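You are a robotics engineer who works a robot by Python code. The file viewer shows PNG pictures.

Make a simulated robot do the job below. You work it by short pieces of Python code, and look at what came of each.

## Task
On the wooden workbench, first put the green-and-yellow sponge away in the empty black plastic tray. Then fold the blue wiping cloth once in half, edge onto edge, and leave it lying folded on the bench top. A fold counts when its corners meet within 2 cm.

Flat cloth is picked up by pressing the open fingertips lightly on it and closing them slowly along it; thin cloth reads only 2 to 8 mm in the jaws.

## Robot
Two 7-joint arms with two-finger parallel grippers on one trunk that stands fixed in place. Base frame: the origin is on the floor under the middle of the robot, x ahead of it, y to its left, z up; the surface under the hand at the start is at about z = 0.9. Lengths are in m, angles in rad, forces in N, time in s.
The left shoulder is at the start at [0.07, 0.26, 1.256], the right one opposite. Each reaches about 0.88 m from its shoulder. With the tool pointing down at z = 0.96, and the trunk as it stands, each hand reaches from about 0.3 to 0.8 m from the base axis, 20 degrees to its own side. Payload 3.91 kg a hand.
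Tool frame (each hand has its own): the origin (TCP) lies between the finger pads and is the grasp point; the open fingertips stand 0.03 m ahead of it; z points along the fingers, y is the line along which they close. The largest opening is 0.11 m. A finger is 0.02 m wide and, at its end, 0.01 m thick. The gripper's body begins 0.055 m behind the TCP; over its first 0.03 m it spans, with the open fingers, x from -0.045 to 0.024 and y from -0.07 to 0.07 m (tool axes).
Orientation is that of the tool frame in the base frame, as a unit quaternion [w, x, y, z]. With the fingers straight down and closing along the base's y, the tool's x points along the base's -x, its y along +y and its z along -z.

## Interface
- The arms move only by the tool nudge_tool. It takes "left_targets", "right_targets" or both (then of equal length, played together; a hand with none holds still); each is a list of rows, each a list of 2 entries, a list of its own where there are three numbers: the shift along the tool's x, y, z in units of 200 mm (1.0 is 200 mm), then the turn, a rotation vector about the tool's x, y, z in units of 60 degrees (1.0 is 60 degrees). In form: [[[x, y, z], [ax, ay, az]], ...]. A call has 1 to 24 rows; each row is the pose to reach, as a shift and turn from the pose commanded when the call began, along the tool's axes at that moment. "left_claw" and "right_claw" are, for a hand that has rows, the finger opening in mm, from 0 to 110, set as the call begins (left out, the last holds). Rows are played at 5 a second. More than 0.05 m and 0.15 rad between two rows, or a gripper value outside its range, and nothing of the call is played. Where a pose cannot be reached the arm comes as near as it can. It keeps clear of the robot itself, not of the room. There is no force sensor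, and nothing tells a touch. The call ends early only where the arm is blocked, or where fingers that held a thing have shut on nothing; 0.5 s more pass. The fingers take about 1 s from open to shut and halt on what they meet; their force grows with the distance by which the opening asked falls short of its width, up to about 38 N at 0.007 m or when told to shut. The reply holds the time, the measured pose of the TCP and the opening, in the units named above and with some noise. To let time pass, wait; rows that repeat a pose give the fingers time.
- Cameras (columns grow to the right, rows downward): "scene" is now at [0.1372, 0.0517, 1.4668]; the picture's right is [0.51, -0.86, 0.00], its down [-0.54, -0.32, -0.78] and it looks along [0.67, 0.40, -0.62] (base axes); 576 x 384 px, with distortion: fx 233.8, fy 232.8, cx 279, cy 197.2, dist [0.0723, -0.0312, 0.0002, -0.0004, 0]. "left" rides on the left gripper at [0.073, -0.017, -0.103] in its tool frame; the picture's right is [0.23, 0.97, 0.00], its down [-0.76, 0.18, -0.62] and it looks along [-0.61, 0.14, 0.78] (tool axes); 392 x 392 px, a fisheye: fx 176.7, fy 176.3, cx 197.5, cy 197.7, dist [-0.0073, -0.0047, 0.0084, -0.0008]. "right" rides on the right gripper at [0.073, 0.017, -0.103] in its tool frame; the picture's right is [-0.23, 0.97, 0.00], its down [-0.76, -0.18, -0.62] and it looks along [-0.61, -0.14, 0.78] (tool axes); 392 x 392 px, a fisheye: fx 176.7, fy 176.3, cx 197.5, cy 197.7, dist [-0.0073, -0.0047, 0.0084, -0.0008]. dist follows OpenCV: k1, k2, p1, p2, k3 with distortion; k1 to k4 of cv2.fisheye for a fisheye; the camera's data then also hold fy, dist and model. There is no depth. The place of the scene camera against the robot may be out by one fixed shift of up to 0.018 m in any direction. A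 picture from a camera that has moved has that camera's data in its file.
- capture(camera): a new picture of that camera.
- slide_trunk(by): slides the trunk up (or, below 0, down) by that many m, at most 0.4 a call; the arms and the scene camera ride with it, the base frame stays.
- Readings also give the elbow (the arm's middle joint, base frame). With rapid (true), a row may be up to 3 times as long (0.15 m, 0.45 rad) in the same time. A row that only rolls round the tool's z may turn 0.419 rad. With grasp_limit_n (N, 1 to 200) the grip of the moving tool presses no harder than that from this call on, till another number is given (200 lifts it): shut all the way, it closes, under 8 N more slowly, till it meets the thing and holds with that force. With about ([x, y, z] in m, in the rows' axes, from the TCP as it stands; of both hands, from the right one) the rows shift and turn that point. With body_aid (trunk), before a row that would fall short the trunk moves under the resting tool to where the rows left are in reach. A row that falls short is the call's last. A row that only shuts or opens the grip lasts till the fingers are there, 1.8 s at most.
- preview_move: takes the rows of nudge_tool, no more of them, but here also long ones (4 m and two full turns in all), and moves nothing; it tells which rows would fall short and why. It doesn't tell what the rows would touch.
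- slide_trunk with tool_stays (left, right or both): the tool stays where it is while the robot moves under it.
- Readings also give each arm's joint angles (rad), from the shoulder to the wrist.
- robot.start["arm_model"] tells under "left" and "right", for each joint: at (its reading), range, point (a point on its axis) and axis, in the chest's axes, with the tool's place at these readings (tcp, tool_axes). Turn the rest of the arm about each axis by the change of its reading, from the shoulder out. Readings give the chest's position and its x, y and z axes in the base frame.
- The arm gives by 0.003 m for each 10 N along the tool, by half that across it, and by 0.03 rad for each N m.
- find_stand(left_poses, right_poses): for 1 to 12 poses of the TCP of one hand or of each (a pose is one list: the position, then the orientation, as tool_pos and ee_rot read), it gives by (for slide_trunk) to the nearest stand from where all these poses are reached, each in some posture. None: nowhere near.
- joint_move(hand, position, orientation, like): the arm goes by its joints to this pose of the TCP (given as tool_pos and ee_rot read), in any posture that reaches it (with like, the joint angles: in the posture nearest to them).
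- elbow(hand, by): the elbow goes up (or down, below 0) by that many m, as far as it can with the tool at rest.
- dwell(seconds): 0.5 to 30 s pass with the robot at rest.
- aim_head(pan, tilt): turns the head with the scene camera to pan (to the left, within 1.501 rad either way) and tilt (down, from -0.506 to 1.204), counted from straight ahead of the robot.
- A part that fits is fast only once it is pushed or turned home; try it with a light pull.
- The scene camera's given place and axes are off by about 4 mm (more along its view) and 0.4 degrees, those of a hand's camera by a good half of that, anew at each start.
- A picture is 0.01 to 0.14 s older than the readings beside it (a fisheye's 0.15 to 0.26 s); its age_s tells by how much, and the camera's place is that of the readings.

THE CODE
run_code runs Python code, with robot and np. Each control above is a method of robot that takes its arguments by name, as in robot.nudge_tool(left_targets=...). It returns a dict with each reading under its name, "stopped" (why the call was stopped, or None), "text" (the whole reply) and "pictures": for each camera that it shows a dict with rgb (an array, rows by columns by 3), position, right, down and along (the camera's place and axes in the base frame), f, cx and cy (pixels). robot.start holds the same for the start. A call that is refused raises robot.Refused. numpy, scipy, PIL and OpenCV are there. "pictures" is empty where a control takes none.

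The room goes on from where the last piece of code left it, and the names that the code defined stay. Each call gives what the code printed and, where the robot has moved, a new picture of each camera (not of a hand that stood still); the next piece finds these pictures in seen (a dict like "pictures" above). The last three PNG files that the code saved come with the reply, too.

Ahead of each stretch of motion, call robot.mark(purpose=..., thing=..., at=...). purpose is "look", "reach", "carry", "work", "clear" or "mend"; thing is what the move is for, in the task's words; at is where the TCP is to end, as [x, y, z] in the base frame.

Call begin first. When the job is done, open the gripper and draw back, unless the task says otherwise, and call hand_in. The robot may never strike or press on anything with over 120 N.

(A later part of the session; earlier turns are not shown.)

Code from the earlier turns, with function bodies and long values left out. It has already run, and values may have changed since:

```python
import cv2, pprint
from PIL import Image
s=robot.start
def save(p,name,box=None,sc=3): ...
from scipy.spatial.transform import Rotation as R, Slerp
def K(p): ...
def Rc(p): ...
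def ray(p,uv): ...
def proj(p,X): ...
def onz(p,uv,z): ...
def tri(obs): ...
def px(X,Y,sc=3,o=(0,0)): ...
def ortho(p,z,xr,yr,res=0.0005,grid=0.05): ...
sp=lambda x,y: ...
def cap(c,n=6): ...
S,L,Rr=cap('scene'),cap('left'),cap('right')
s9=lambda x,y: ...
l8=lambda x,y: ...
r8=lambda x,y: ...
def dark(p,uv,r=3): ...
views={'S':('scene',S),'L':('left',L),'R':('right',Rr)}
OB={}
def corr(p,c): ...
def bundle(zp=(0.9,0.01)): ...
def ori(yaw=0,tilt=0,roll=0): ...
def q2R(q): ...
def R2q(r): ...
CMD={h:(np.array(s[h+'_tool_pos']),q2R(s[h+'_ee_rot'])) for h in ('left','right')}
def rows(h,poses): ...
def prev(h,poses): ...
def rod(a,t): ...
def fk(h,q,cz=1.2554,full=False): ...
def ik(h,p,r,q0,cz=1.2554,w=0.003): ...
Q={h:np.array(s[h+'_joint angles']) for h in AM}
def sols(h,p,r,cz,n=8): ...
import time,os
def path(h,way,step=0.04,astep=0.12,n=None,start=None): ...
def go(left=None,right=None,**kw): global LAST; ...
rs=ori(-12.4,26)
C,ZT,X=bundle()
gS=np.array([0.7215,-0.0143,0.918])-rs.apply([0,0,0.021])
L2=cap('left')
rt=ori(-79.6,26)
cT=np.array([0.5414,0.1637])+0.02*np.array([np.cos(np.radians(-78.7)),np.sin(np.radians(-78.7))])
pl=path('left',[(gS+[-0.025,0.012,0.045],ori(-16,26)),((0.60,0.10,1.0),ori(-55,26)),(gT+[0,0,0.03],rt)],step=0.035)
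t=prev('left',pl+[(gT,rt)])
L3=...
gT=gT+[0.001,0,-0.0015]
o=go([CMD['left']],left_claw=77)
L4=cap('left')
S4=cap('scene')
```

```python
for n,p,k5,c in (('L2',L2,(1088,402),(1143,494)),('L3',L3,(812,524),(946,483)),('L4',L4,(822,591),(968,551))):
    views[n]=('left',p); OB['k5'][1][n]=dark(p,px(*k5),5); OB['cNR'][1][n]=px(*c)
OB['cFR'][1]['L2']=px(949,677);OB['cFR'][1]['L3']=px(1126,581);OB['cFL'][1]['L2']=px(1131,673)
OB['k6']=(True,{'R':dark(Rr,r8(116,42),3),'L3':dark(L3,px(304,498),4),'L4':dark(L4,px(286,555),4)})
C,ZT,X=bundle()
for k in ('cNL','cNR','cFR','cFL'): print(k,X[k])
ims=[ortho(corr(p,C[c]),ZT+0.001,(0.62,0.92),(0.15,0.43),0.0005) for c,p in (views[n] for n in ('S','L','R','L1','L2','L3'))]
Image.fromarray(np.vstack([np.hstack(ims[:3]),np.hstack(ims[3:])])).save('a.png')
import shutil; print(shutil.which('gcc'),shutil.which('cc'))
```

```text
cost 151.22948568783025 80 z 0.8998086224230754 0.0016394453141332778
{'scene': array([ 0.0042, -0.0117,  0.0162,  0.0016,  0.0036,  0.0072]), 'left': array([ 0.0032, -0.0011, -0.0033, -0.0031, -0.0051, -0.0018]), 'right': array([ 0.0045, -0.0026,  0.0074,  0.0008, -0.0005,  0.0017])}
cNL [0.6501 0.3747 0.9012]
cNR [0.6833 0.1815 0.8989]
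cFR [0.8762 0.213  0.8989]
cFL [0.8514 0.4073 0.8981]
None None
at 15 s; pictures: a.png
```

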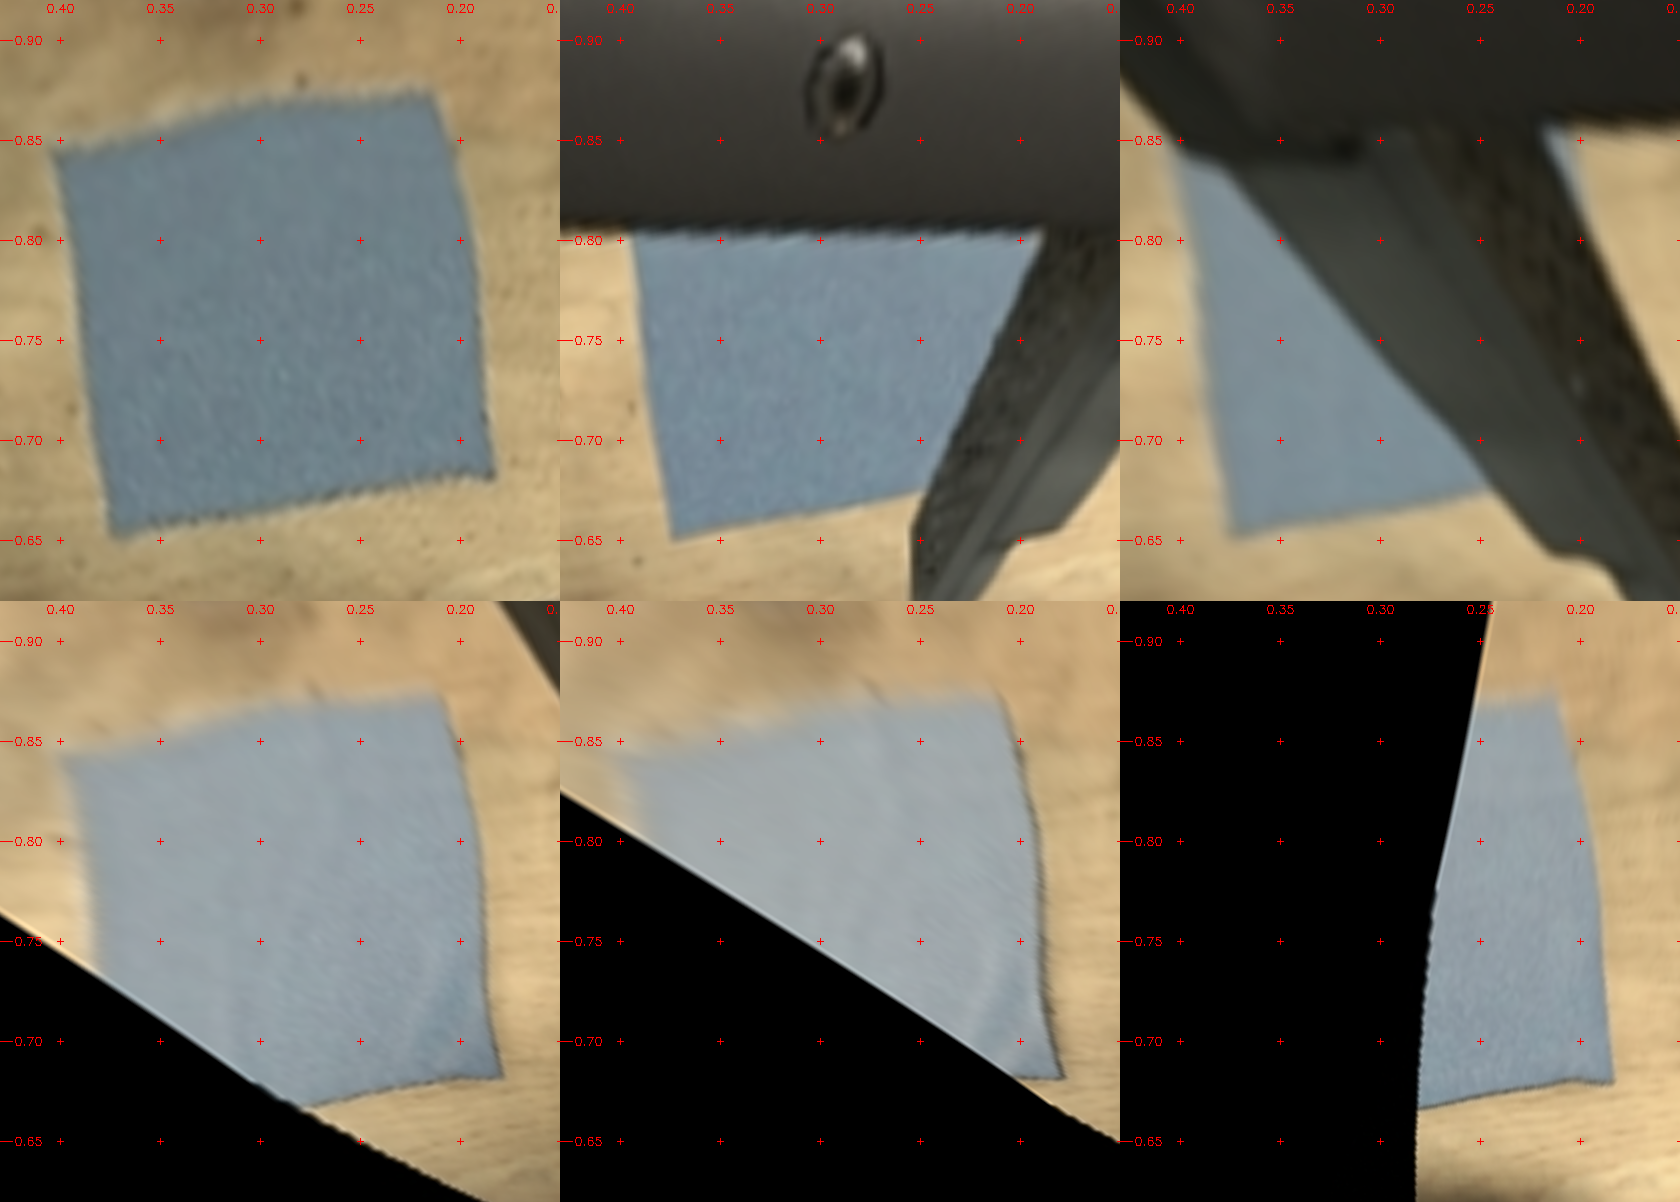

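```python
src='''
import numpy as np, scipy.sparse as sp, cv2
class Cloth:
    def __init__(s,lg,N=11,L=0.197,mu=0.7,shear=1.0,dt=0.0008):
        s.N=N;s.L=L;s.h=h=L/(N-1);s.lg=np.array(lg,np.float32);s.B=B=len(lg);s.mu=mu;s.dt=dt
        I=np.arange(N*N).reshape(N,N);s.I=I
        u,v=np.meshgrid(np.arange(N)*h,np.arange(N)*h-L/2,indexing='ij');s.X0=np.c_[u.ravel(),v.ravel(),np.zeros(N*N)]
        T=[]
        for i in range(N-1):
            for j in range(N-1): T+=[(I[i,j],I[i+1,j],I[i+1,j+1]),(I[i,j],I[i+1,j+1],I[i,j+1])]
        s.T=np.array(T);E={}
        for t in T:
            for k in range(3): E.setdefault(tuple(sorted((t[k],t[(k+1)%3]))),[]).append(t[(k+2)%3])
        e=list(E)
        if shear<1: e+=[(I[i+1,j],I[i,j+1]) for i in range(N-1) for j in range(N-1)]
        e=np.array(e);n=len(e)
        s.D=sp.csr_matrix((np.r_[np.ones(n),-np.ones(n)].astype('f'),(np.r_[np.arange(n),np.arange(n)],np.r_[e[:,0],e[:,1]])),shape=(n,N*N));s.DT=s.D.T.tocsr()
        s.l0=np.linalg.norm(s.D@s.X0,axis=1)[:,None].astype('f');s.k=(2.0e5*np.where(s.l0>1.2*h,shear,1)).astype('f')
        Qm=np.zeros((N*N,N*N));cot=lambda a,b:a@b/np.linalg.norm(np.cross(a,b))
        for (a,b),o in E.items():
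            if len(o)<2: continue
            x0,x1,x2,x3=s.X0[[a,b,o[0],o[1]]];e0=x1-x0
            c1,c2,c3,c4=cot(e0,x2-x0),cot(e0,x3-x0),cot(-e0,x2-x1),cot(-e0,x3-x1)
            Kk=np.array([c3+c4,c1+c2,-c1-c3,-c2-c4]);ix=[a,b,o[0],o[1]];Qm[np.ix_(ix,ix)]+=np.outer(Kk,Kk)/h**4
        s.Q=sp.csr_matrix((Qm*9.81).astype('f'))
        s.x=np.repeat(s.X0[:,:,None],B,2).astype('f');s.v=np.zeros_like(s.x)
    def run(s,T,pin=None,idx=None):
        n=int(T/s.dt);B=s.B;dt=s.dt;lg3=s.lg**3
        if pin: PP=[np.asarray(pin(t),'f') for t in np.linspace(0,1,101)];PP=[p if p.ndim==3 else p[:,:,None] for p in PP]
        for i in range(n):
            xf=s.x.reshape(-1,3*B);d=(s.D@xf).reshape(-1,3,B);l=np.sqrt((d*d).sum(1))
            a=-(s.DT@(d*(s.k*(1-s.l0/l))[:,None]).reshape(-1,3*B)).reshape(-1,3,B)-(s.Q@xf).reshape(-1,3,B)*lg3
            a[:,2]-=9.81;v=s.v*(1-15*dt)+a*dt
            jn=np.maximum(0,-s.x[:,2]/dt-v[:,2]);v[:,2]+=jn
            vt=np.sqrt(v[:,0]**2+v[:,1]**2)+1e-9;v[:,:2]*=np.maximum(0,1-s.mu*jn/vt)[:,None]
            if pin:
                t=(i+1)/n*100;k=min(int(t),99);v[idx]=(PP[k]+(PP[k+1]-PP[k])*(t-k)-s.x[idx])/dt
            s.v=v;s.x=s.x+v*dt
    def err(s):
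        I=s.I;return np.stack([np.linalg.norm((s.x[I[0,j]]-s.x[I[-1,j]])[:2],axis=0) for j in (0,s.N//2,-1)],1)
    def draw(s,b,sz=200):
        x=s.x[:,:,b];im=np.full((sz+90,sz,3),255,'uint8');k=sz/0.28
        for (a0,a1,a2,o) in ((0,1,2,sz/2),(0,2,1,sz+85)):
            P=np.c_[(x[:,a0]+0.02)*k,o-x[:,a1]*k]
            for t in s.T[np.argsort(x[s.T,a2].mean(1)-1e-3*s.X0[s.T,0].mean(1))]:
                nn=np.cross(x[t[1]]-x[t[0]],x[t[2]]-x[t[0]]);c=(120,160,230) if nn[2]>0 else (240,170,110)
                cv2.fillPoly(im,[P[t].astype('int32')],c);cv2.polylines(im,[P[t].astype('int32')],True,(70,70,70))
        return im
'''
open('cl.py','w').write(src); exec(src)
def trial(kind,H=0.09,rot=0,lg=(0.003,0.007,0.01,0.013,0.017,0.021),N=11,shear=1,mu=0.7,over=0.0,T=2.5,snap=None,pw=1.0):
    c=Cloth(lg,N,shear=shear,mu=mu);I=c.I;m=N//2;h=c.h
    if kind=='pt': idx=[I[0,m]];u0=0;loc=np.zeros((1,3));back=0
    if kind=='par': idx=[I[1,m-1],I[1,m],I[1,m+1]];u0=h;loc=np.array([[0,-.002,0],[0,0,h],[0,.002,0]]);back=h
    if kind=='par0': idx=[I[0,m-1],I[0,m],I[0,m+1]];u0=0;loc=np.array([[0,-.002,0],[0,0,h],[0,.002,0]]);back=0
    if kind=='perp': idx=[I[0,m],I[1,m],I[2,m]];u0=h;loc=np.array([[-.002,0,0],[0,0,h],[.002,0,0]]);back=2*h
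    a=c.X0[idx];b=loc+[u0,0,0]
    def cls(t):
        p=a+(b-a)*(1-np.cos(t*np.pi/2));p[:,2]=b[:,2]*np.sin(t*np.pi/2);return p
    c.run(0.4,cls,idx);u1=c.L-back+over
    def arc(t):
        th=np.pi*t;return R.from_euler('y',rot*t,degrees=True).apply(loc)+[u0+(u1-u0)*(1-np.cos(th))/2,0,H*max(np.sin(th),0)**pw+0.008*t]
    ims=[]
    for k in range(4):
        c.run(T/4,lambda t:arc((k+t)/4),idx)
        if snap is not None: ims.append(c.draw(snap))
    c.run(0.6)
    return c,ims
t0=time.time();out=[]
for kind in ('pt','par','par0','perp'):
    c,ims=trial(kind,snap=2);print(kind,(c.err()*1000).round().astype(int).tolist());out.append(np.hstack(ims[1:]+[c.draw(b) for b in range(c.B)]))
print(time.time()-t0);Image.fromarray(np.vstack(out)).save('a.png')
```

```text
pt [[20, 32, 128], [1, 1, 136], [1, 0, 111], [1, 0, 111], [1, 1, 111], [1, 1, 111]]
par [[56, 35, 115], [20, 10, 109], [81, 40, 100], [44, 40, 129], [65, 21, 125], [37, 53, 76]]
par0 [[42, 8, 95], [19, 9, 100], [44, 13, 106], [127, 9, 92], [42, 32, 111], [40, 17, 119]]
perp [[79, 20, 98], [62, 30, 102], [121, 18, 84], [126, 20, 111], [147, 6, 127], [39, 39, 39]]
2.248277425765991
at 15 s; pictures: a.png
```

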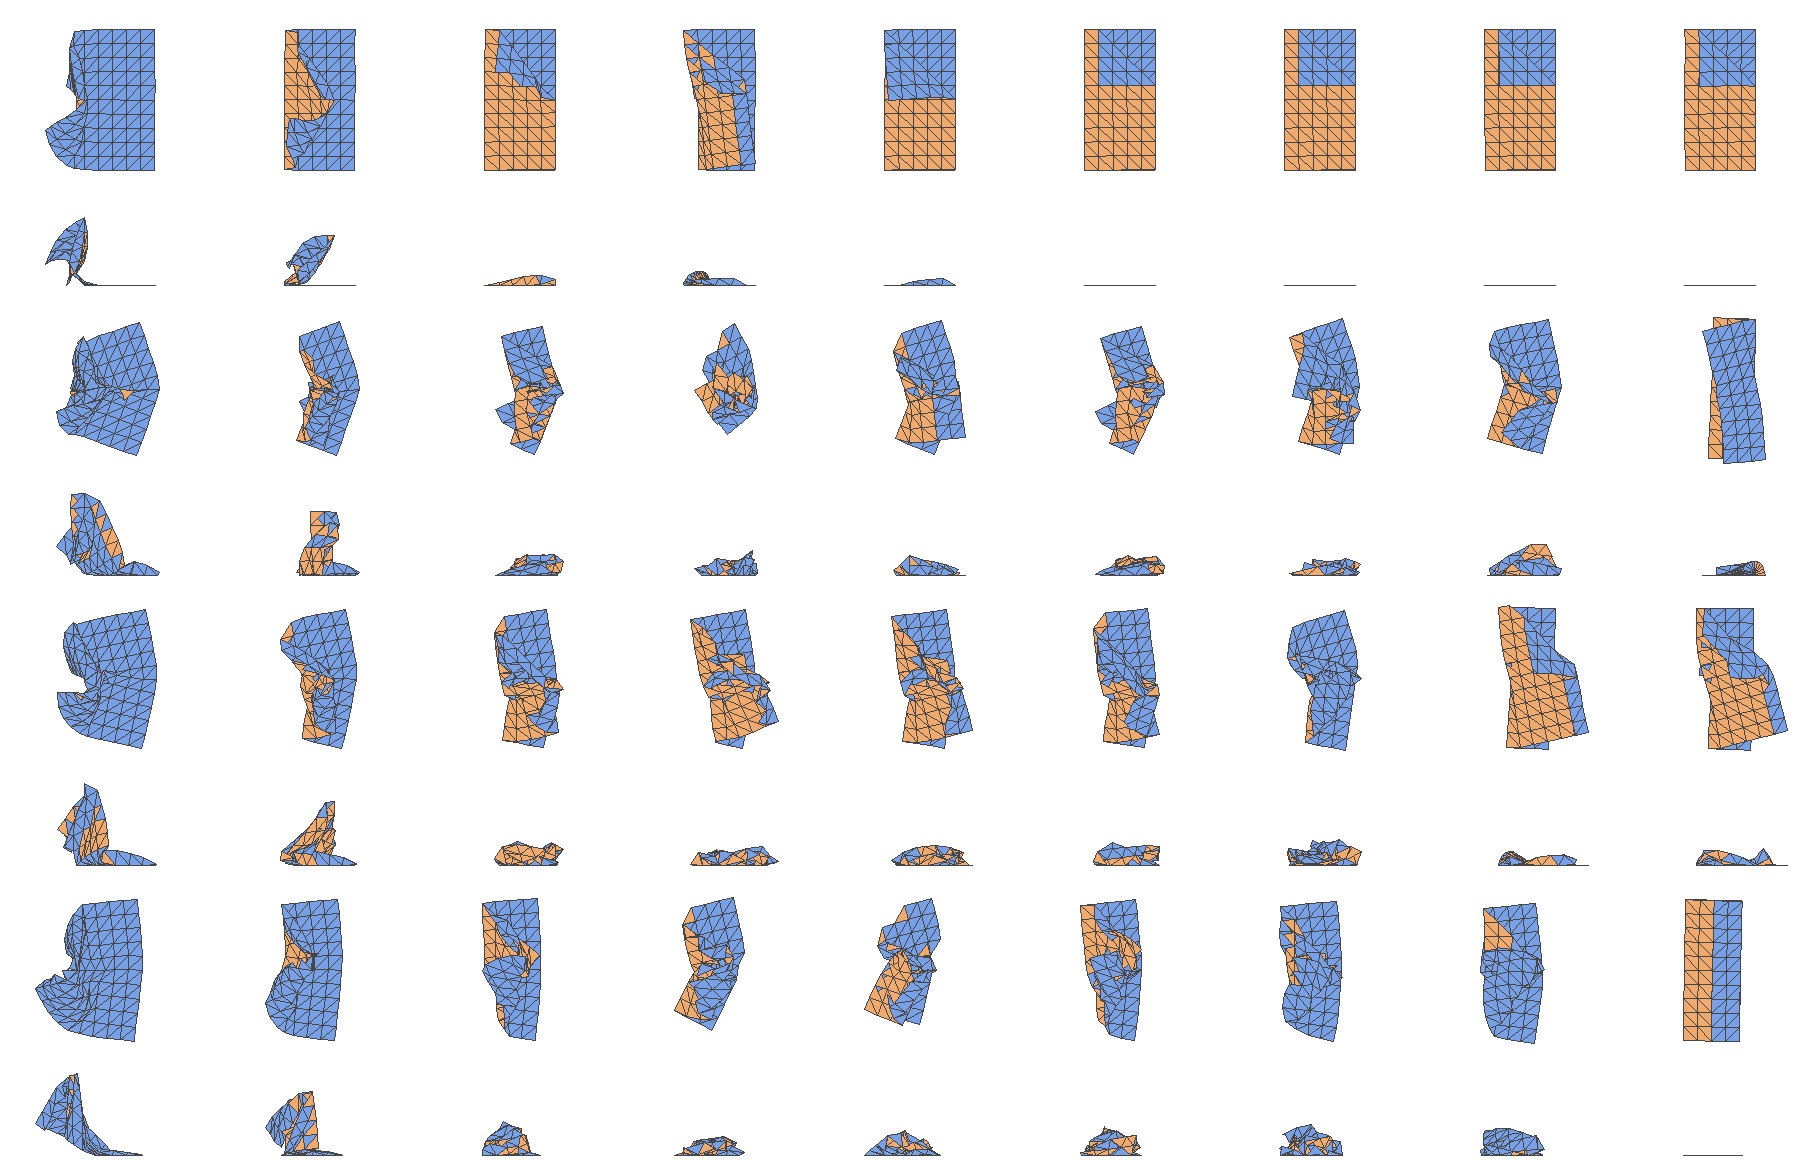

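```python
def tip2tcp(tip,r):
    # tip = lowest fingertip edge (mid between the fingers)
    xa=r.apply([1,0,0]); sx=-np.sign(xa[2])*0.01*min(1,abs(xa[2])/0.1)
    return np.array(tip,float)-r.apply([sx,0,0.03])
def follow(h,poses,cz,q=None):
    q=Q[h] if q is None else q;E=[]
    for p,r in poses:
        q,e=ik(h,p,r,q,cz);E.append(e)
    return q,np.array(E)
for cz in (1.255,1.155,1.10):
  for yw in (55,65,75,85):
    for t in (40,50):
        r=ori(yw,t,180);p=tip2tcp((0.705,0.196,0.901),r)
        q,E=follow('right',path('right',[(p+[0,0,0.06],r),(p,r)]),cz)
        b=min(sols('right',p,r,cz,4),key=lambda a:a[0])
        print(cz,yw,t,E[-1].round(4),q,'best',b[0],b[1].round(2))
```

```text
1.255 55 40 0.0055 [ 1.4403 -0.3714 -2.113   0.5058 -0.4612  0.256  -1.3151] best 0.0055 [ 1.44 -0.37 -2.11  0.51 -0.46  0.26 -1.32]
1.255 55 50 0.0 [ 1.3313 -0.222  -1.7694  0.686  -0.4275  0.0014 -1.6215] best 0.0 [ 1.3  -0.22 -1.67  0.67 -0.47 -0.03 -1.72]
1.255 65 40 0.0096 [ 1.4511 -0.3714 -2.3064  0.4722 -0.2769  0.4573 -1.2699] best 0.0096 [ 1.45 -0.37 -2.31  0.47 -0.28  0.46 -1.27]
1.255 65 50 0.0 [ 1.3255 -0.2838 -1.7723  0.4647 -0.4605  0.2801 -1.8014] best 0.0 [ 1.32 -0.28 -1.77  0.46 -0.46  0.28 -1.8 ]
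1.255 75 40 0.0173 [ 1.435  -0.3714 -2.4309  0.4063 -0.1145  0.6173 -1.2702] best 0.0173 [ 1.43 -0.37 -2.43  0.41 -0.12  0.62 -1.27]
1.255 75 50 0.0039 [ 1.3217 -0.3714 -2.353   0.2407 -0.013   0.6817 -1.3361] best 0.0039 [ 1.32 -0.37 -2.37  0.24 -0.    0.68 -1.32]
1.255 85 40 0.0285 [ 1.4109 -0.3714 -2.4857  0.3358 -0.0166  0.7446 -1.3304] best 0.0285 [ 1.41 -0.37 -2.49  0.34 -0.02  0.74 -1.33]
1.255 85 50 0.0208 [ 1.3066 -0.3714 -2.3378  0.1821  0.0008  0.8102 -1.4586] best 0.0208 [ 1.31 -0.37 -2.34  0.18  0.    0.81 -1.46]
1.155 55 40 0.0 [ 1.673  -0.3387 -2.132   0.6782 -0.5107  0.3206 -1.142 ] best 0.0 [ 1.59 -0.34 -1.81  0.55 -0.74  0.2  -1.48]
1.155 55 50 0.0 [ 1.4972 -0.1556 -1.6626  0.8774 -0.5914 -0.0614 -1.5254] best 0.0 [ 1.5  -0.16 -1.66  0.88 -0.59 -0.06 -1.53]
1.155 65 40 0.0 [ 1.6891 -0.3621 -2.3969  0.6197 -0.2171  0.5502 -1.0322] best 0.0 [ 1.61 -0.37 -2.06  0.47 -0.57  0.5  -1.44]
1.155 65 50 0.0 [ 1.4726 -0.1831 -1.5806  0.7134 -0.6534  0.1374 -1.7796] best 0.0 [ 1.5  -0.18 -1.67  0.74 -0.6   0.17 -1.7 ]
1.155 75 40 0.0042 [ 1.6306 -0.3714 -2.4291  0.4742 -0.1289  0.7348 -1.1492] best 0.0042 [ 1.63 -0.37 -2.43  0.47 -0.13  0.73 -1.15]
1.155 75 50 0.0 [ 1.5205 -0.265  -1.8195  0.4998 -0.5462  0.5158 -1.7761] best 0.0 [ 1.52 -0.27 -1.81  0.49 -0.55  0.51 -1.79]
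1.155 85 40 0.0147 [ 1.5872 -0.3714 -2.479   0.3765 -0.0014  0.8736 -1.2048] best 0.0147 [ 1.59 -0.37 -2.48  0.38 -0.    0.87 -1.21]
1.155 85 50 0.0034 [ 1.4723 -0.3714 -2.3381  0.2065  0.0091  0.9446 -1.3254] best 0.0034 [ 1.47 -0.37 -2.33  0.21  0.    0.94 -1.33]
1.1 55 40 0.0 [ 1.838  -0.348  -2.3227  0.7736 -0.3458  0.4266 -0.8757] best 0.0 [ 1.69 -0.33 -1.8   0.58 -0.8   0.25 -1.42]
1.1 55 50 0.0 [ 1.5961 -0.1469 -1.637   0.9135 -0.6635 -0.0369 -1.4579] best 0.0 [ 1.6  -0.15 -1.65  0.92 -0.66 -0.03 -1.45]
1.1 65 40 0.0 [ 1.8093 -0.3525 -2.4253  0.6805 -0.1706  0.598  -0.9254] best 0.0 [ 1.7  -0.37 -1.97  0.47 -0.69  0.53 -1.48]
1.1 65 50 0.0 [ 1.5715 -0.1689 -1.5708  0.7617 -0.7091  0.1561 -1.7025] best 0.0 [ 1.6  -0.16 -1.66  0.79 -0.65  0.19 -1.63]
1.1 75 40 0.0013 [ 1.7301 -0.3714 -2.4415  0.4908 -0.1038  0.8045 -1.0643] best 0.0013 [ 1.73 -0.37 -2.43  0.49 -0.12  0.8  -1.08]
1.1 75 50 0.0 [ 1.6639 -0.2178 -1.9847  0.6644 -0.3916  0.5543 -1.498 ] best 0.0 [ 1.61 -0.24 -1.76  0.56 -0.63  0.51 -1.76]
1.1 85 40 0.0115 [ 1.6765 -0.3714 -2.4734  0.3804  0.0163  0.9443 -1.1336] best 0.0115 [ 1.68 -0.37 -2.47  0.38  0.01  0.94 -1.14]
1.1 85 50 0.0 [ 1.6    -0.3336 -2.3329  0.329   0.0351  0.9418 -1.2343] best 0.0001 [ 1.59 -0.36 -2.2   0.27 -0.2   0.97 -1.46]
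at 15 s; pictures: none, as the robot has not moved
```

```python
def trial2(kinds,way,lg=(0.003,0.007,0.01,0.013,0.017,0.021),N=11,shear=1,mu=0.7,snap=2,speed=0.08,slack=0.004):
    c=Cloth(lg,N,shear=shear,mu=mu);I=c.I;h=c.h;idx=[];b=[];side=[]
    for kind,sg in zip(kinds,(1,-1)):
        J=lambda j: j if sg==1 else N-1-j
        if kind=='pt': ix=[I[0,J(0)]];tg=c.X0[ix].copy()
        if kind=='perp': ix=[I[0,J(0)],I[1,J(0)],I[2,J(0)]];tg=c.X0[ix[2]]+np.array([[-.004,0,0],[-.002,0,h],[0,0,0]])
        if kind=='perp1': ix=[I[0,J(1)],I[1,J(1)],I[2,J(1)]];tg=c.X0[ix[2]]+np.array([[-.004,0,0],[-.002,0,h],[0,0,0]])
        if kind=='skew': ix=[I[0,J(1)],I[1,J(0)],I[2,J(0)]];tg=c.X0[I[2,J(1)]]+np.array([[-.004,0,0],[0.004,sg*-0.012,0.016],[0,0,0]]);ix=[ix[0],ix[2]];tg=tg[[0,2]]
        idx+=ix;b+=list(tg);side+=[sg]*len(ix)
    a=c.X0[idx];b=np.array(b);b[:,1]+=np.array(side)*slack/2
    c.x[:,2]+=0.002*(np.abs(c.X0[:,0]-h)<1e-4)[:,None]
    def cls(t):
        p=a+(b-a)*t;p[:,2]=b[:,2]*np.sqrt(1-(1-t)**2);return p
    c.run(0.6,cls,idx);b0=b-[b[:,0].max(),0,0];cur=np.array([b[:,0].max(),0,0]);ims=[]
    for w in way:
        w=np.array([w[0],0,w[1]]);c.run(max(0.3,np.linalg.norm(w-cur)/speed),lambda t:b0+cur+(w-cur)*t,idx);cur=w;ims.append(c.draw(snap,170))
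    c.run(0.6);return c,ims
out=[]
for kinds,way in [(('pt','pt'),[(0.06,0.12),(0.04,0.2),(0.02,0.195),(0.10,0.12),(0.09,0.07),(0.02,0.008)]),
   (('perp','perp'),[(0.08,0.1),(0.04,0.165),(0.02,0.155),(0.10,0.09),(0.10,0.045),(0.05,0.008)]),
   (('perp1','perp1'),[(0.08,0.1),(0.04,0.165),(0.02,0.155),(0.10,0.09),(0.10,0.045),(0.05,0.008)]),
   (('skew','skew'),[(0.08,0.1),(0.04,0.175),(0.02,0.165),(0.10,0.09),(0.10,0.045),(0.05,0.008)]),
   (('perp','perp'),[(0.05,0.03),(0.07,0.05),(0.09,0.058),(0.11,0.055),(0.14,0.04),(0.16,0.008)]),
   (('skew','skew'),[(0.05,0.03),(0.07,0.05),(0.09,0.058),(0.11,0.055),(0.14,0.04),(0.165,0.008)])]:
    c,ims=trial2(kinds,way);print(kinds,(c.err()*1000).round().astype(int).tolist());out.append(np.hstack(ims[2:]+[c.draw(b,170) for b in range(c.B)]))
Image.fromarray(np.vstack(out)).save('a.png')
```

```text
('pt', 'pt') [[39, 39, 40], [38, 42, 42], [40, 39, 40], [40, 40, 40], [39, 40, 40], [39, 40, 39]]
('perp', 'perp') [[3, 7, 17], [8, 4, 5], [5, 2, 5], [0, 0, 10], [4, 5, 9], [40, 39, 40]]
('perp1', 'perp1') [[6, 1, 21], [1, 2, 17], [1, 1, 0], [1, 0, 1], [0, 0, 0], [20, 29, 15]]
('skew', 'skew') [[20, 16, 66], [11, 21, 20], [30, 41, 19], [5, 10, 24], [4, 22, 35], [16, 24, 10]]
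('perp', 'perp') [[41, 40, 39], [40, 40, 39], [39, 39, 39], [39, 39, 39], [39, 39, 39], [31, 35, 39]]
('skew', 'skew') [[18, 26, 86], [19, 40, 81], [49, 33, 54], [39, 39, 34], [44, 29, 19], [49, 33, 20]]
at 15 s; pictures: a.png
```

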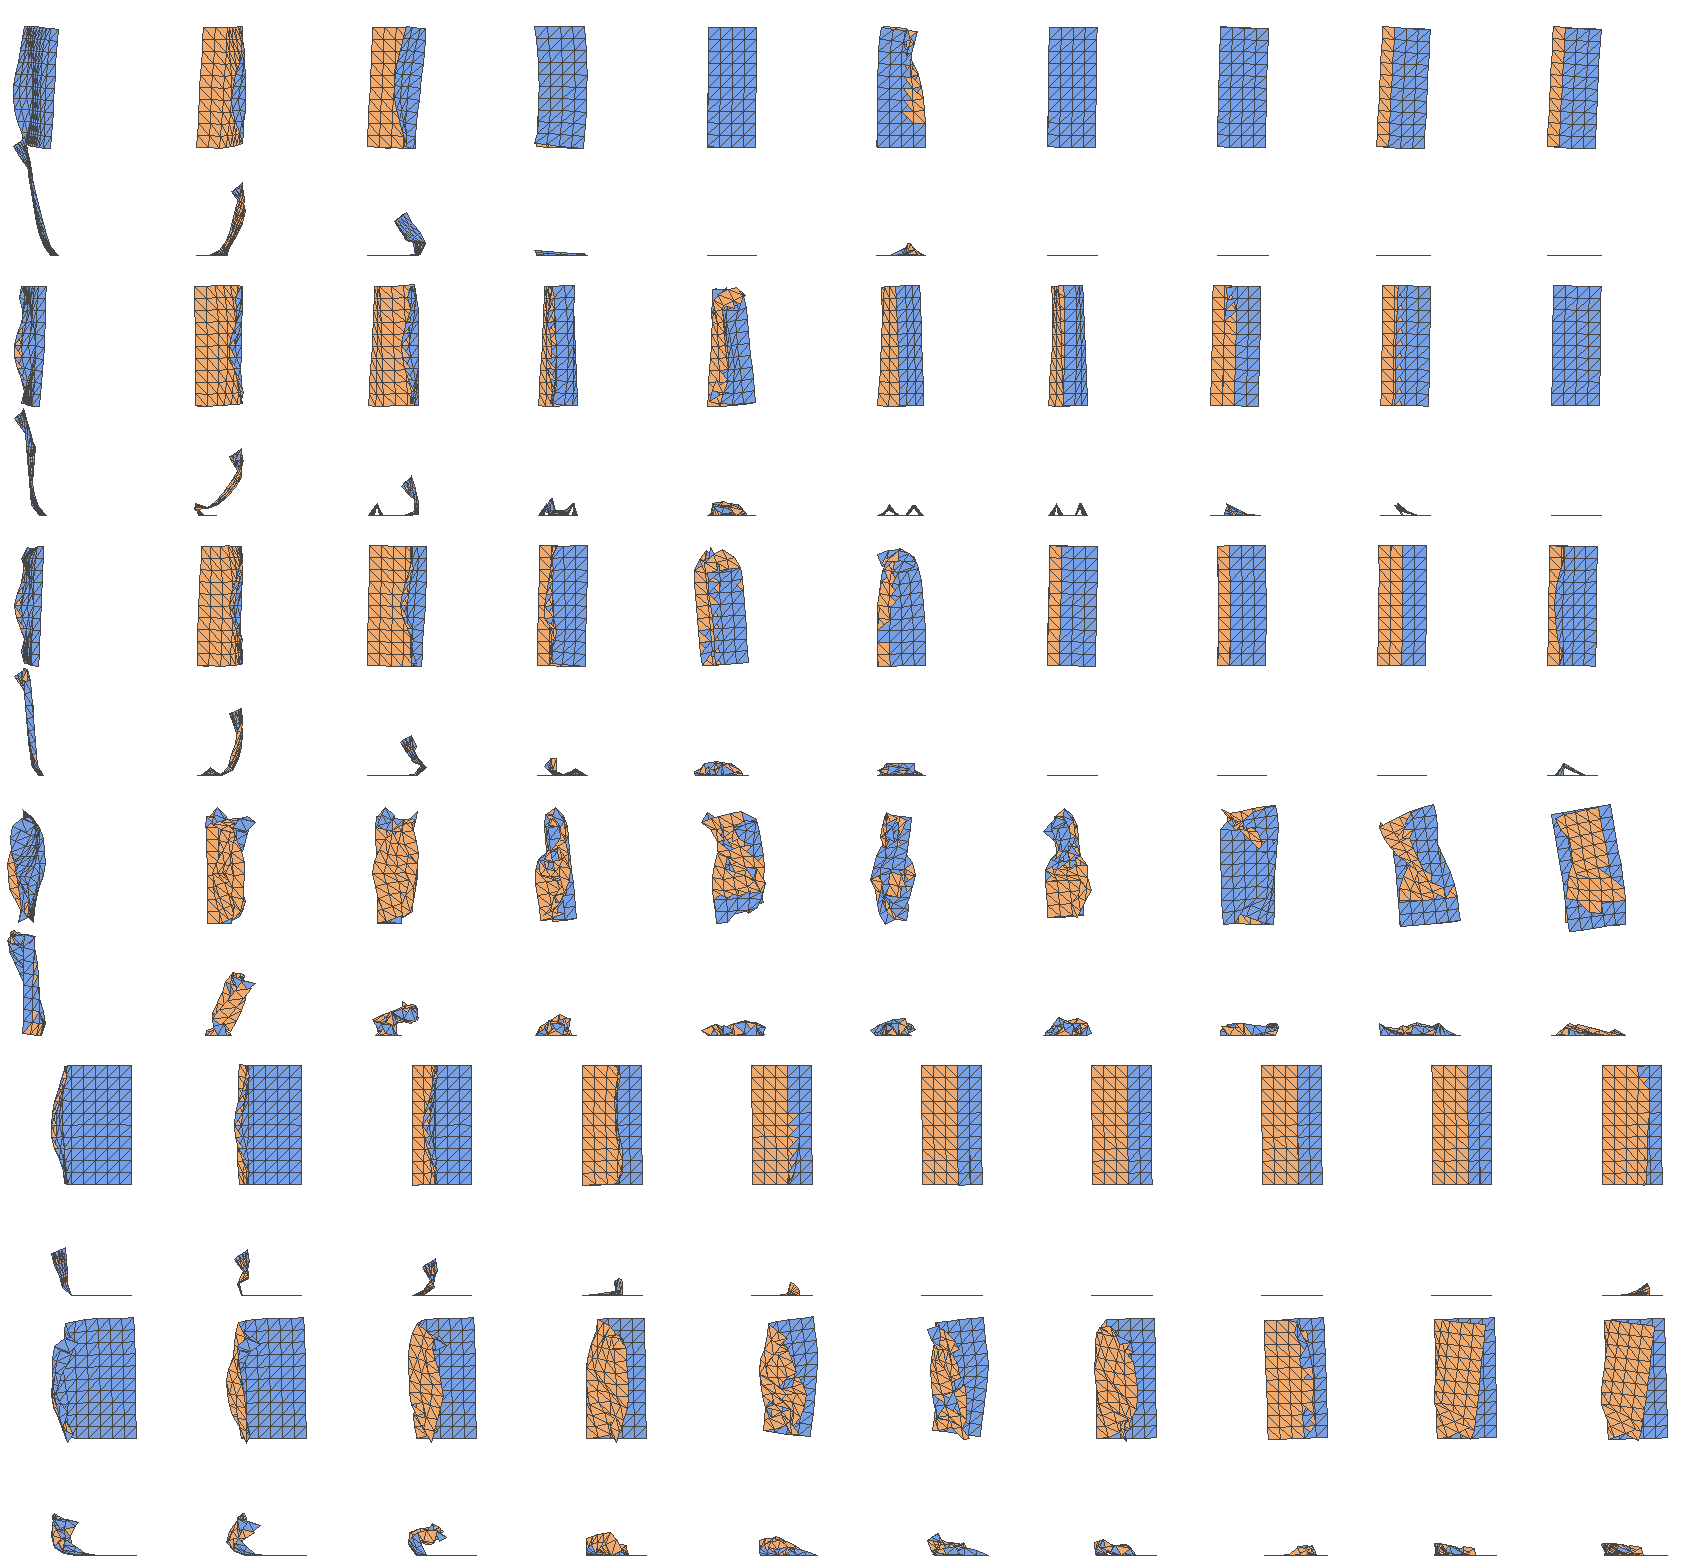

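```python
S2=seen.get('scene')
print('bottle head',tri([(S,(268.5,132)),(Rr,px(1128,722))]),tri([(S,(262,148)),(Rr,px(1126,661))]))
print('bottle base',onz(corr(L,C['left']),[px(653,678),px(676,660),px(700,683)],0.9))
NL,NR=np.array([0.6505,0.3737]),np.array([0.6825,0.1805])
vv=(NL-NR)/np.linalg.norm(NL-NR);uu=np.array([vv[1],-vv[0]]);print(uu,np.degrees(np.arctan2(uu[1],uu[0])))
tL=NL+0.024*uu-0.015*vv;tR=NR+0.024*uu+0.015*vv;print(tL,tR)
def pair(c,yaw,z,sep,yl=-78,yr=78,tl=28,tr=50):
    v=np.array([-np.sin(np.radians(yaw)),np.cos(np.radians(yaw))]);d=yaw-9.4
    rl,rr=ori(yl+d,tl),ori(yr+d,tr,180)
    return (tip2tcp(np.r_[c+v*sep/2,z],rl),rl),(tip2tcp(np.r_[c-v*sep/2,z],rr),rr)
c0=(tL+tR)/2;sep0=np.linalg.norm(tL-tR)
keys=[pair(c0,9.4,0.93,sep0),pair(c0,9.4,0.9,sep0),pair(c0+[0.01,-0.03],9,0.99,sep0),pair(np.array([0.68,0.15]),5,1.08,sep0,-72),pair(np.array([0.76,0.15]),5,0.97,sep0,-72),pair(np.array([0.68,0.15]),5,0.905,sep0,-72)]
for i,h in enumerate(('left','right')):
    q,E=follow(h,path(h,[keys[0][i]]),1.11)
    for k in keys:
        q,e=ik(h,*k[i],q,1.11);print(h,round(e,4),q,fk(h,q,1.11,True)[2][3])
print(robot.find_stand(left_poses=[k[0][0].tolist()+R2q(k[0][1]) for k in keys],right_poses=[k[1][0].tolist()+R2q(k[1][1]) for k in keys])['text'])
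for i,h in enumerate(('left','right')): print(prev(h,[(k[i][0]+[0,0,0.145],k[i][1]) for k in keys]))
print(prev('left',[(gT+[0,0.01,0.05],rt),keys[0][0]]))
```

```text
bottle head (array([0.8567, 0.5179, 1.1135]), [array([ 1.2, -2.8]), array([-0.2, -3.2])]) (array([0.8063, 0.5191, 1.0658]), [array([ 0.7, -2.1]), array([-0.5, -2.3])])
bottle base [[0.8021 0.4992 0.9   ]
 [0.7728 0.5132 0.9   ]
 [0.7994 0.5485 0.9   ]]
[0.9866 0.1634] 9.404603174985388
[0.6766 0.3628] [0.7037 0.1992]
left 0.0 [ 1.9974  0.5726 -2.4099  0.9941 -0.7754  0.9829  0.9318] [0.3793 0.448  1.2255]
left 0.0 [ 1.9436  0.5872 -2.3882  1.0051 -0.7444  0.9371  0.9345] [0.3825 0.4524 1.2082]
left 0.0 [ 2.0756  0.4782 -2.443   0.9275 -0.809   1.0896  0.9705] [0.3835 0.4169 1.2564]
left 0.0 [ 2.2156  0.3771 -2.2949  1.0265 -0.926   1.0394  1.1618] [0.3703 0.3781 1.3104]
left 0.0002 [ 1.8987  0.1973 -2.4898  0.5675 -0.6172  1.2166  1.2203] [0.4327 0.3162 1.2076]
left 0.0001 [ 1.9963  0.4819 -2.3546  1.2706 -0.5675  0.7241  1.3269] [0.3937 0.4163 1.2329]
right 0.0 [ 1.6633 -0.2644 -1.8977  0.5289 -0.5207  0.6491 -1.6492] [ 0.4269 -0.1326  1.1333]
right 0.0 [ 1.611  -0.2717 -1.9149  0.5092 -0.4913  0.6363 -1.6684] [ 0.4267 -0.1301  1.1141]
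right 0.0 [ 1.767  -0.1956 -1.8704  0.5825 -0.579   0.6995 -1.6335] [ 0.4301 -0.1572  1.1724]
right 0.0001 [ 1.9407  0.1643 -1.7428  1.0938 -0.687   0.5385 -1.5194] [ 0.4246 -0.2916  1.242 ]
right 0.0002 [ 1.7355 -0.0652 -2.0103  0.5372 -0.4491  0.8174 -1.602 ] [ 0.4428 -0.2072  1.1588]
right 0.0001 [ 1.7154  0.187  -1.9442  1.2058 -0.383   0.3584 -1.5333] [ 0.4448 -0.3018  1.1533]
by: None
every row is in reach
every row is in reach
every row is in reach
at 15 s; pictures: scene
```

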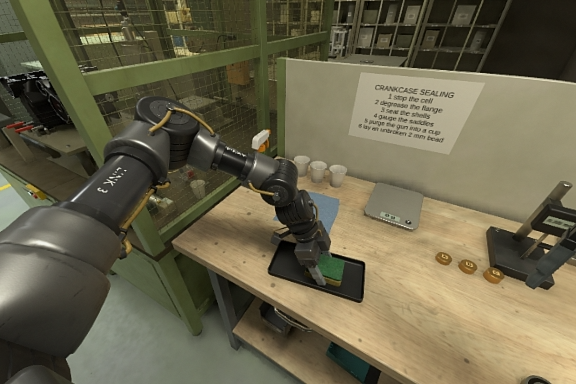

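```python
for k in keys:
    print([robot.find_stand(**a)['text'] for a in (dict(left_poses=[k[0][0].tolist()+R2q(k[0][1])]),dict(right_poses=[k[1][0].tolist()+R2q(k[1][1])]),dict(left_poses=[k[0][0].tolist()+R2q(k[0][1])],right_poses=[k[1][0].tolist()+R2q(k[1][1])]))])
up=np.array([0,0,0.145])
print(robot.preview_move(left_targets=rows('left',[(k[0][0]+up,k[0][1]) for k in keys]),right_targets=rows('right',[(k[1][0]+up,k[1][1]) for k in keys]))['text'])
# fingertip and body geometry from the start pictures
def t2w(h,st,P): return np.array(st[h+'_tool_pos'])+q2R(st[h+'_ee_rot']).apply(P)
def overlay(p,segs,name,box=None,sc=3):
    box=box or (0,0,p['rgb'].shape[1],p['rgb'].shape[0])
    im=np.array(Image.fromarray(p['rgb']).crop(box).resize((int((box[2]-box[0])*sc),int((box[3]-box[1])*sc)),Image.BICUBIC))
    for P in segs:
        uv=((proj(p,P).reshape(-1,2)-box[:2]+.5)*sc-.5).round().astype('int32')
        if len(uv)==1: cv2.drawMarker(im,tuple(map(int,uv[0])),(255,0,0),0,10,1)
        else: cv2.polylines(im,[uv],False,(255,0,0),1)
    if name: Image.fromarray(im).save(name)
    return im
def tips(w): return [np.array([[-.01,g*w/2,.03],[.01,g*w/2,.03],[.01,g*(w/2+.01),.03],[-.01,g*(w/2+.01),.03],[-.01,g*w/2,.03]]) for g in (1,-1)]
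body=[np.array([[-.045,-y,z],[.024,-y,z],[.024,y,z],[-.045,y,z],[-.045,-y,z]]) for y,z in ((.07,-.055),(.07,-.085),(.07,-.12))]
overlay(corr(S,C['scene']),[t2w('right',s,P) for P in tips(.11)+body],'a.png',(370,130,576,290),6)
overlay(corr(L,C['left']),[t2w('left',s,P) for P in tips(.11)],'b.png',(80,120,320,250),5);
```

```text
['by: -0.1', 'by: None', 'by: None']
['by: -0.1', 'by: None', 'by: None']
['by: 0.0', 'by: None', 'by: None']
['by: 0.0', 'by: 0.0', 'by: 0.0']
['by: None', 'by: None', 'by: None']
['by: -0.1', 'by: -0.2', 'by: -0.2']
every row is in reach
at 15 s; pictures: scene, a.png, b.png
```

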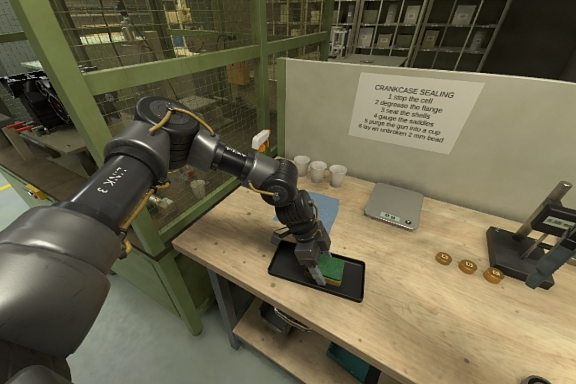

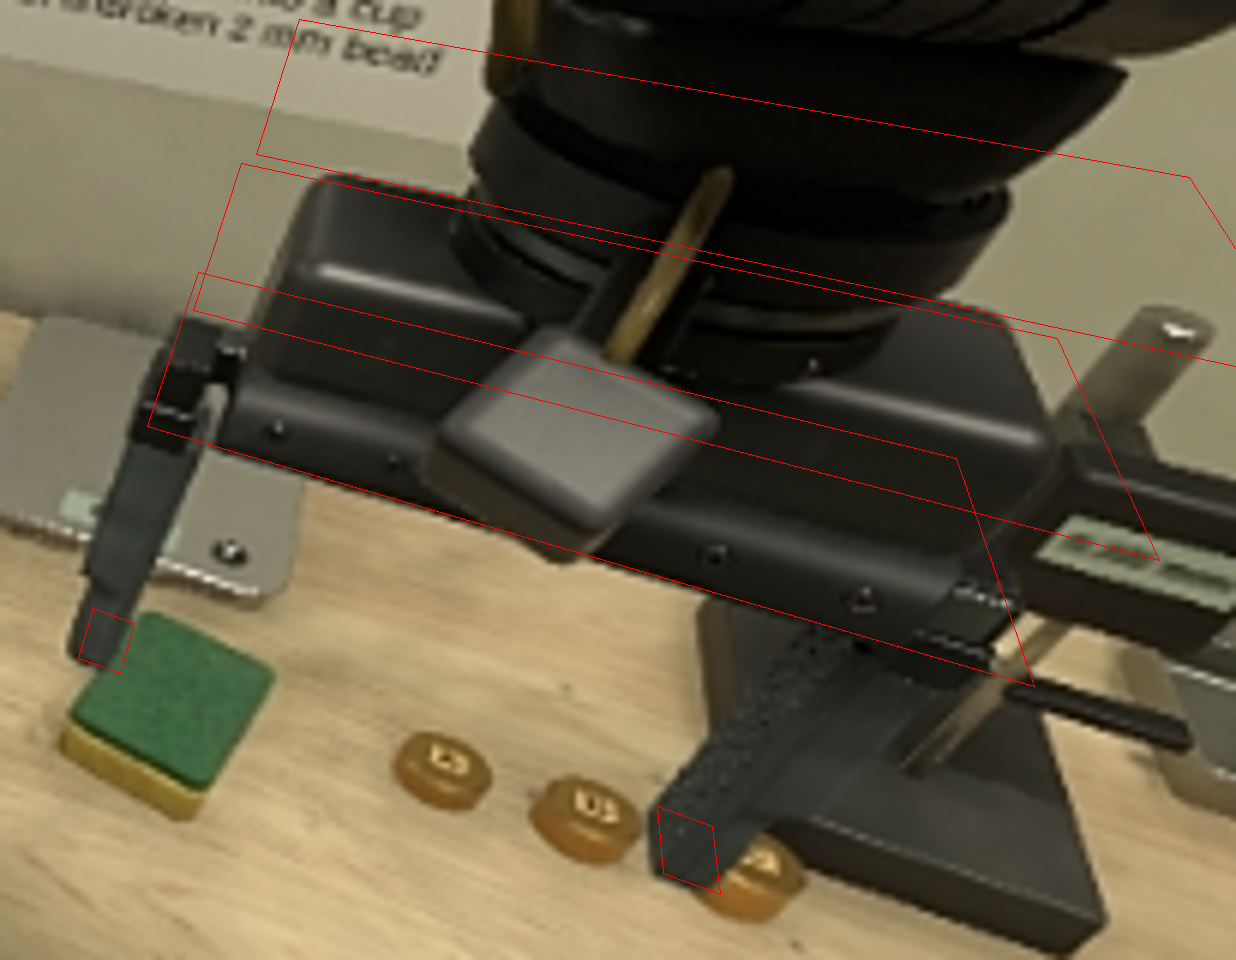

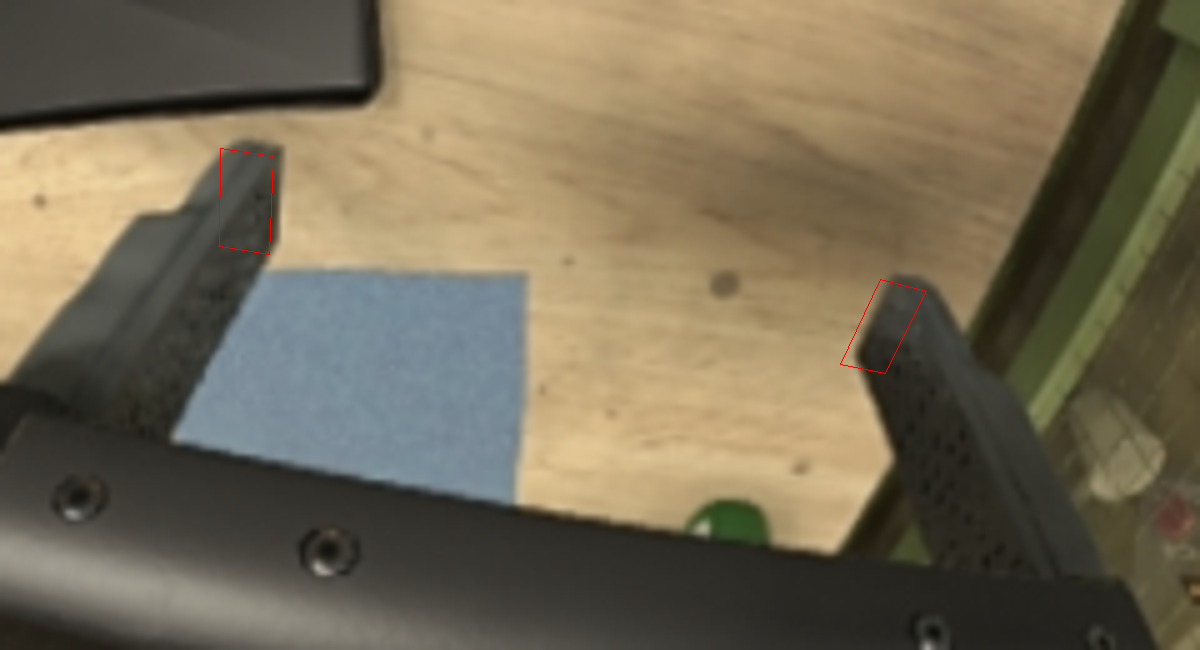

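```python
HP=dict(yl=-78,yr=75,tl=26,tr=51)
hl,hr=pair(c0,9.4,0.935,sep0,**HP)
p1=path('left',[(gT+[-0.002,0.014,0.05],rt)],step=0.03)
robot.mark(purpose='clear',thing='green-and-yellow sponge',at=p1[-1][0].tolist())
o=go(p1)
pr=path('right',[(hr[0]+up,hr[1])],astep=0.13)
pl=path('left',[((0.61,0.28,0.995),hl[1]),hl],n=12);pl+=[pl[-1]]*(len(pr)-len(pl))
t=robot.preview_move(left_targets=rows('left',pl),right_targets=rows('right',pr))['text'];print(t,len(pr))
if 'every row' in t and not o['stopped']:
    robot.mark(purpose='reach',thing='blue wiping cloth',at=hl[0].tolist())
    o=go(pl,pr,left_claw=40,right_claw=40)
```

```text
left pos [0.5406 0.1657 0.9899] err [-0.0021 -0.0014 -0.0015] rot [-0.0005  0.0053 -0.0012] w 0.0768 q [ 1.843  0.606 -2.14   1.829 -0.668  0.197  1.438]
t 15.9 stopped None chest [-0.0006, 0.0005, 1.2559]
every row is in reach 15
left pos [0.6742 0.3654 0.9655] err [-0.0016 -0.0015 -0.0008] rot [ 0.0003  0.0036 -0.0053] w 0.0409 q [ 1.7    0.578 -2.255  0.918 -0.759  0.794  0.831]
right pos [0.7    0.1813 1.105 ] err [ 0.0007 -0.0015 -0.0017] rot [-0.      0.0033 -0.0054] w 0.0406 q [ 1.653 -0.211 -1.773  0.634 -0.593  0.499 -1.684]
t 19.5 stopped None chest [-0.0005, 0.0006, 1.2564]
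at 19 s; pictures: scene, right, left
```

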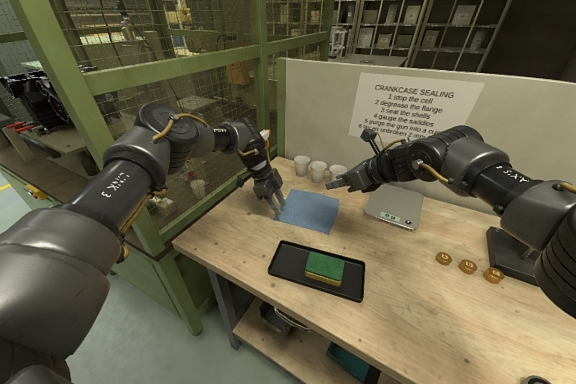

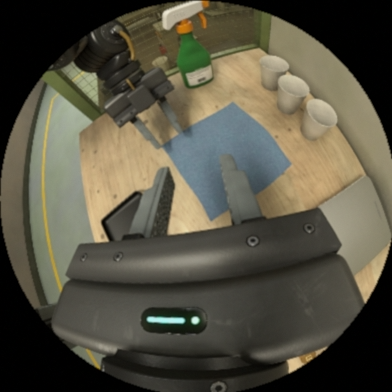

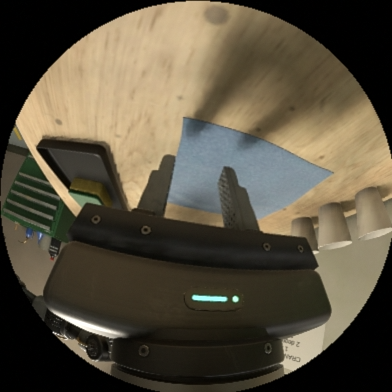

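```python
R5,L5,S5=cap('right'),cap('left'),cap('scene')
robot.mark(purpose='reach',thing='blue wiping cloth',at=hr[0].tolist())
o=robot.slide_trunk(by=-0.145,tool_stays='left');LAST=o;print(o['text']);print(hl[0],hr[0])
R6,L6,S6=cap('right'),cap('left'),cap('scene')
save(R5,'a.png',(90,40,330,250),5);save(R6,'b.png',None,3);save(L6,'c.png',None,3)
```

```text
time: 22.2
left_tool_pos: [0.6737, 0.3657, 0.9659]
left_ee_rot: [0.173, 0.615, 0.756, -0.143]
left_gripper_width: 0.0409
left_joint angles: [1.977, 0.552, -2.335, 0.942, -0.941, 0.955, 0.817]
left_elbow: [0.3842, 0.4392, 1.2248]
right_tool_pos: [0.6992, 0.1804, 0.9624]
right_ee_rot: [-0.261, 0.717, 0.549, 0.341]
right_gripper_width: 0.0406
right_joint angles: [1.655, -0.211, -1.773, 0.635, -0.592, 0.499, -1.684]
right_elbow: [0.4355, -0.1502, 1.1382]
trunk travel left (down, up): [-0.621, 0.319]
chest position: [0.0008, 0.0004, 1.1129]
chest axes: [[1.0, 0.0, -0.0001], [0.0, 1.0, -0.0001], [0.0001, 0.0001, 1.0]]
head pan, tilt: [0.534, 0.674]
[0.6758 0.3669 0.9663] [0.6993 0.1828 0.9617]
at 22 s; pictures: scene, right, a.png, b.png, c.png
```

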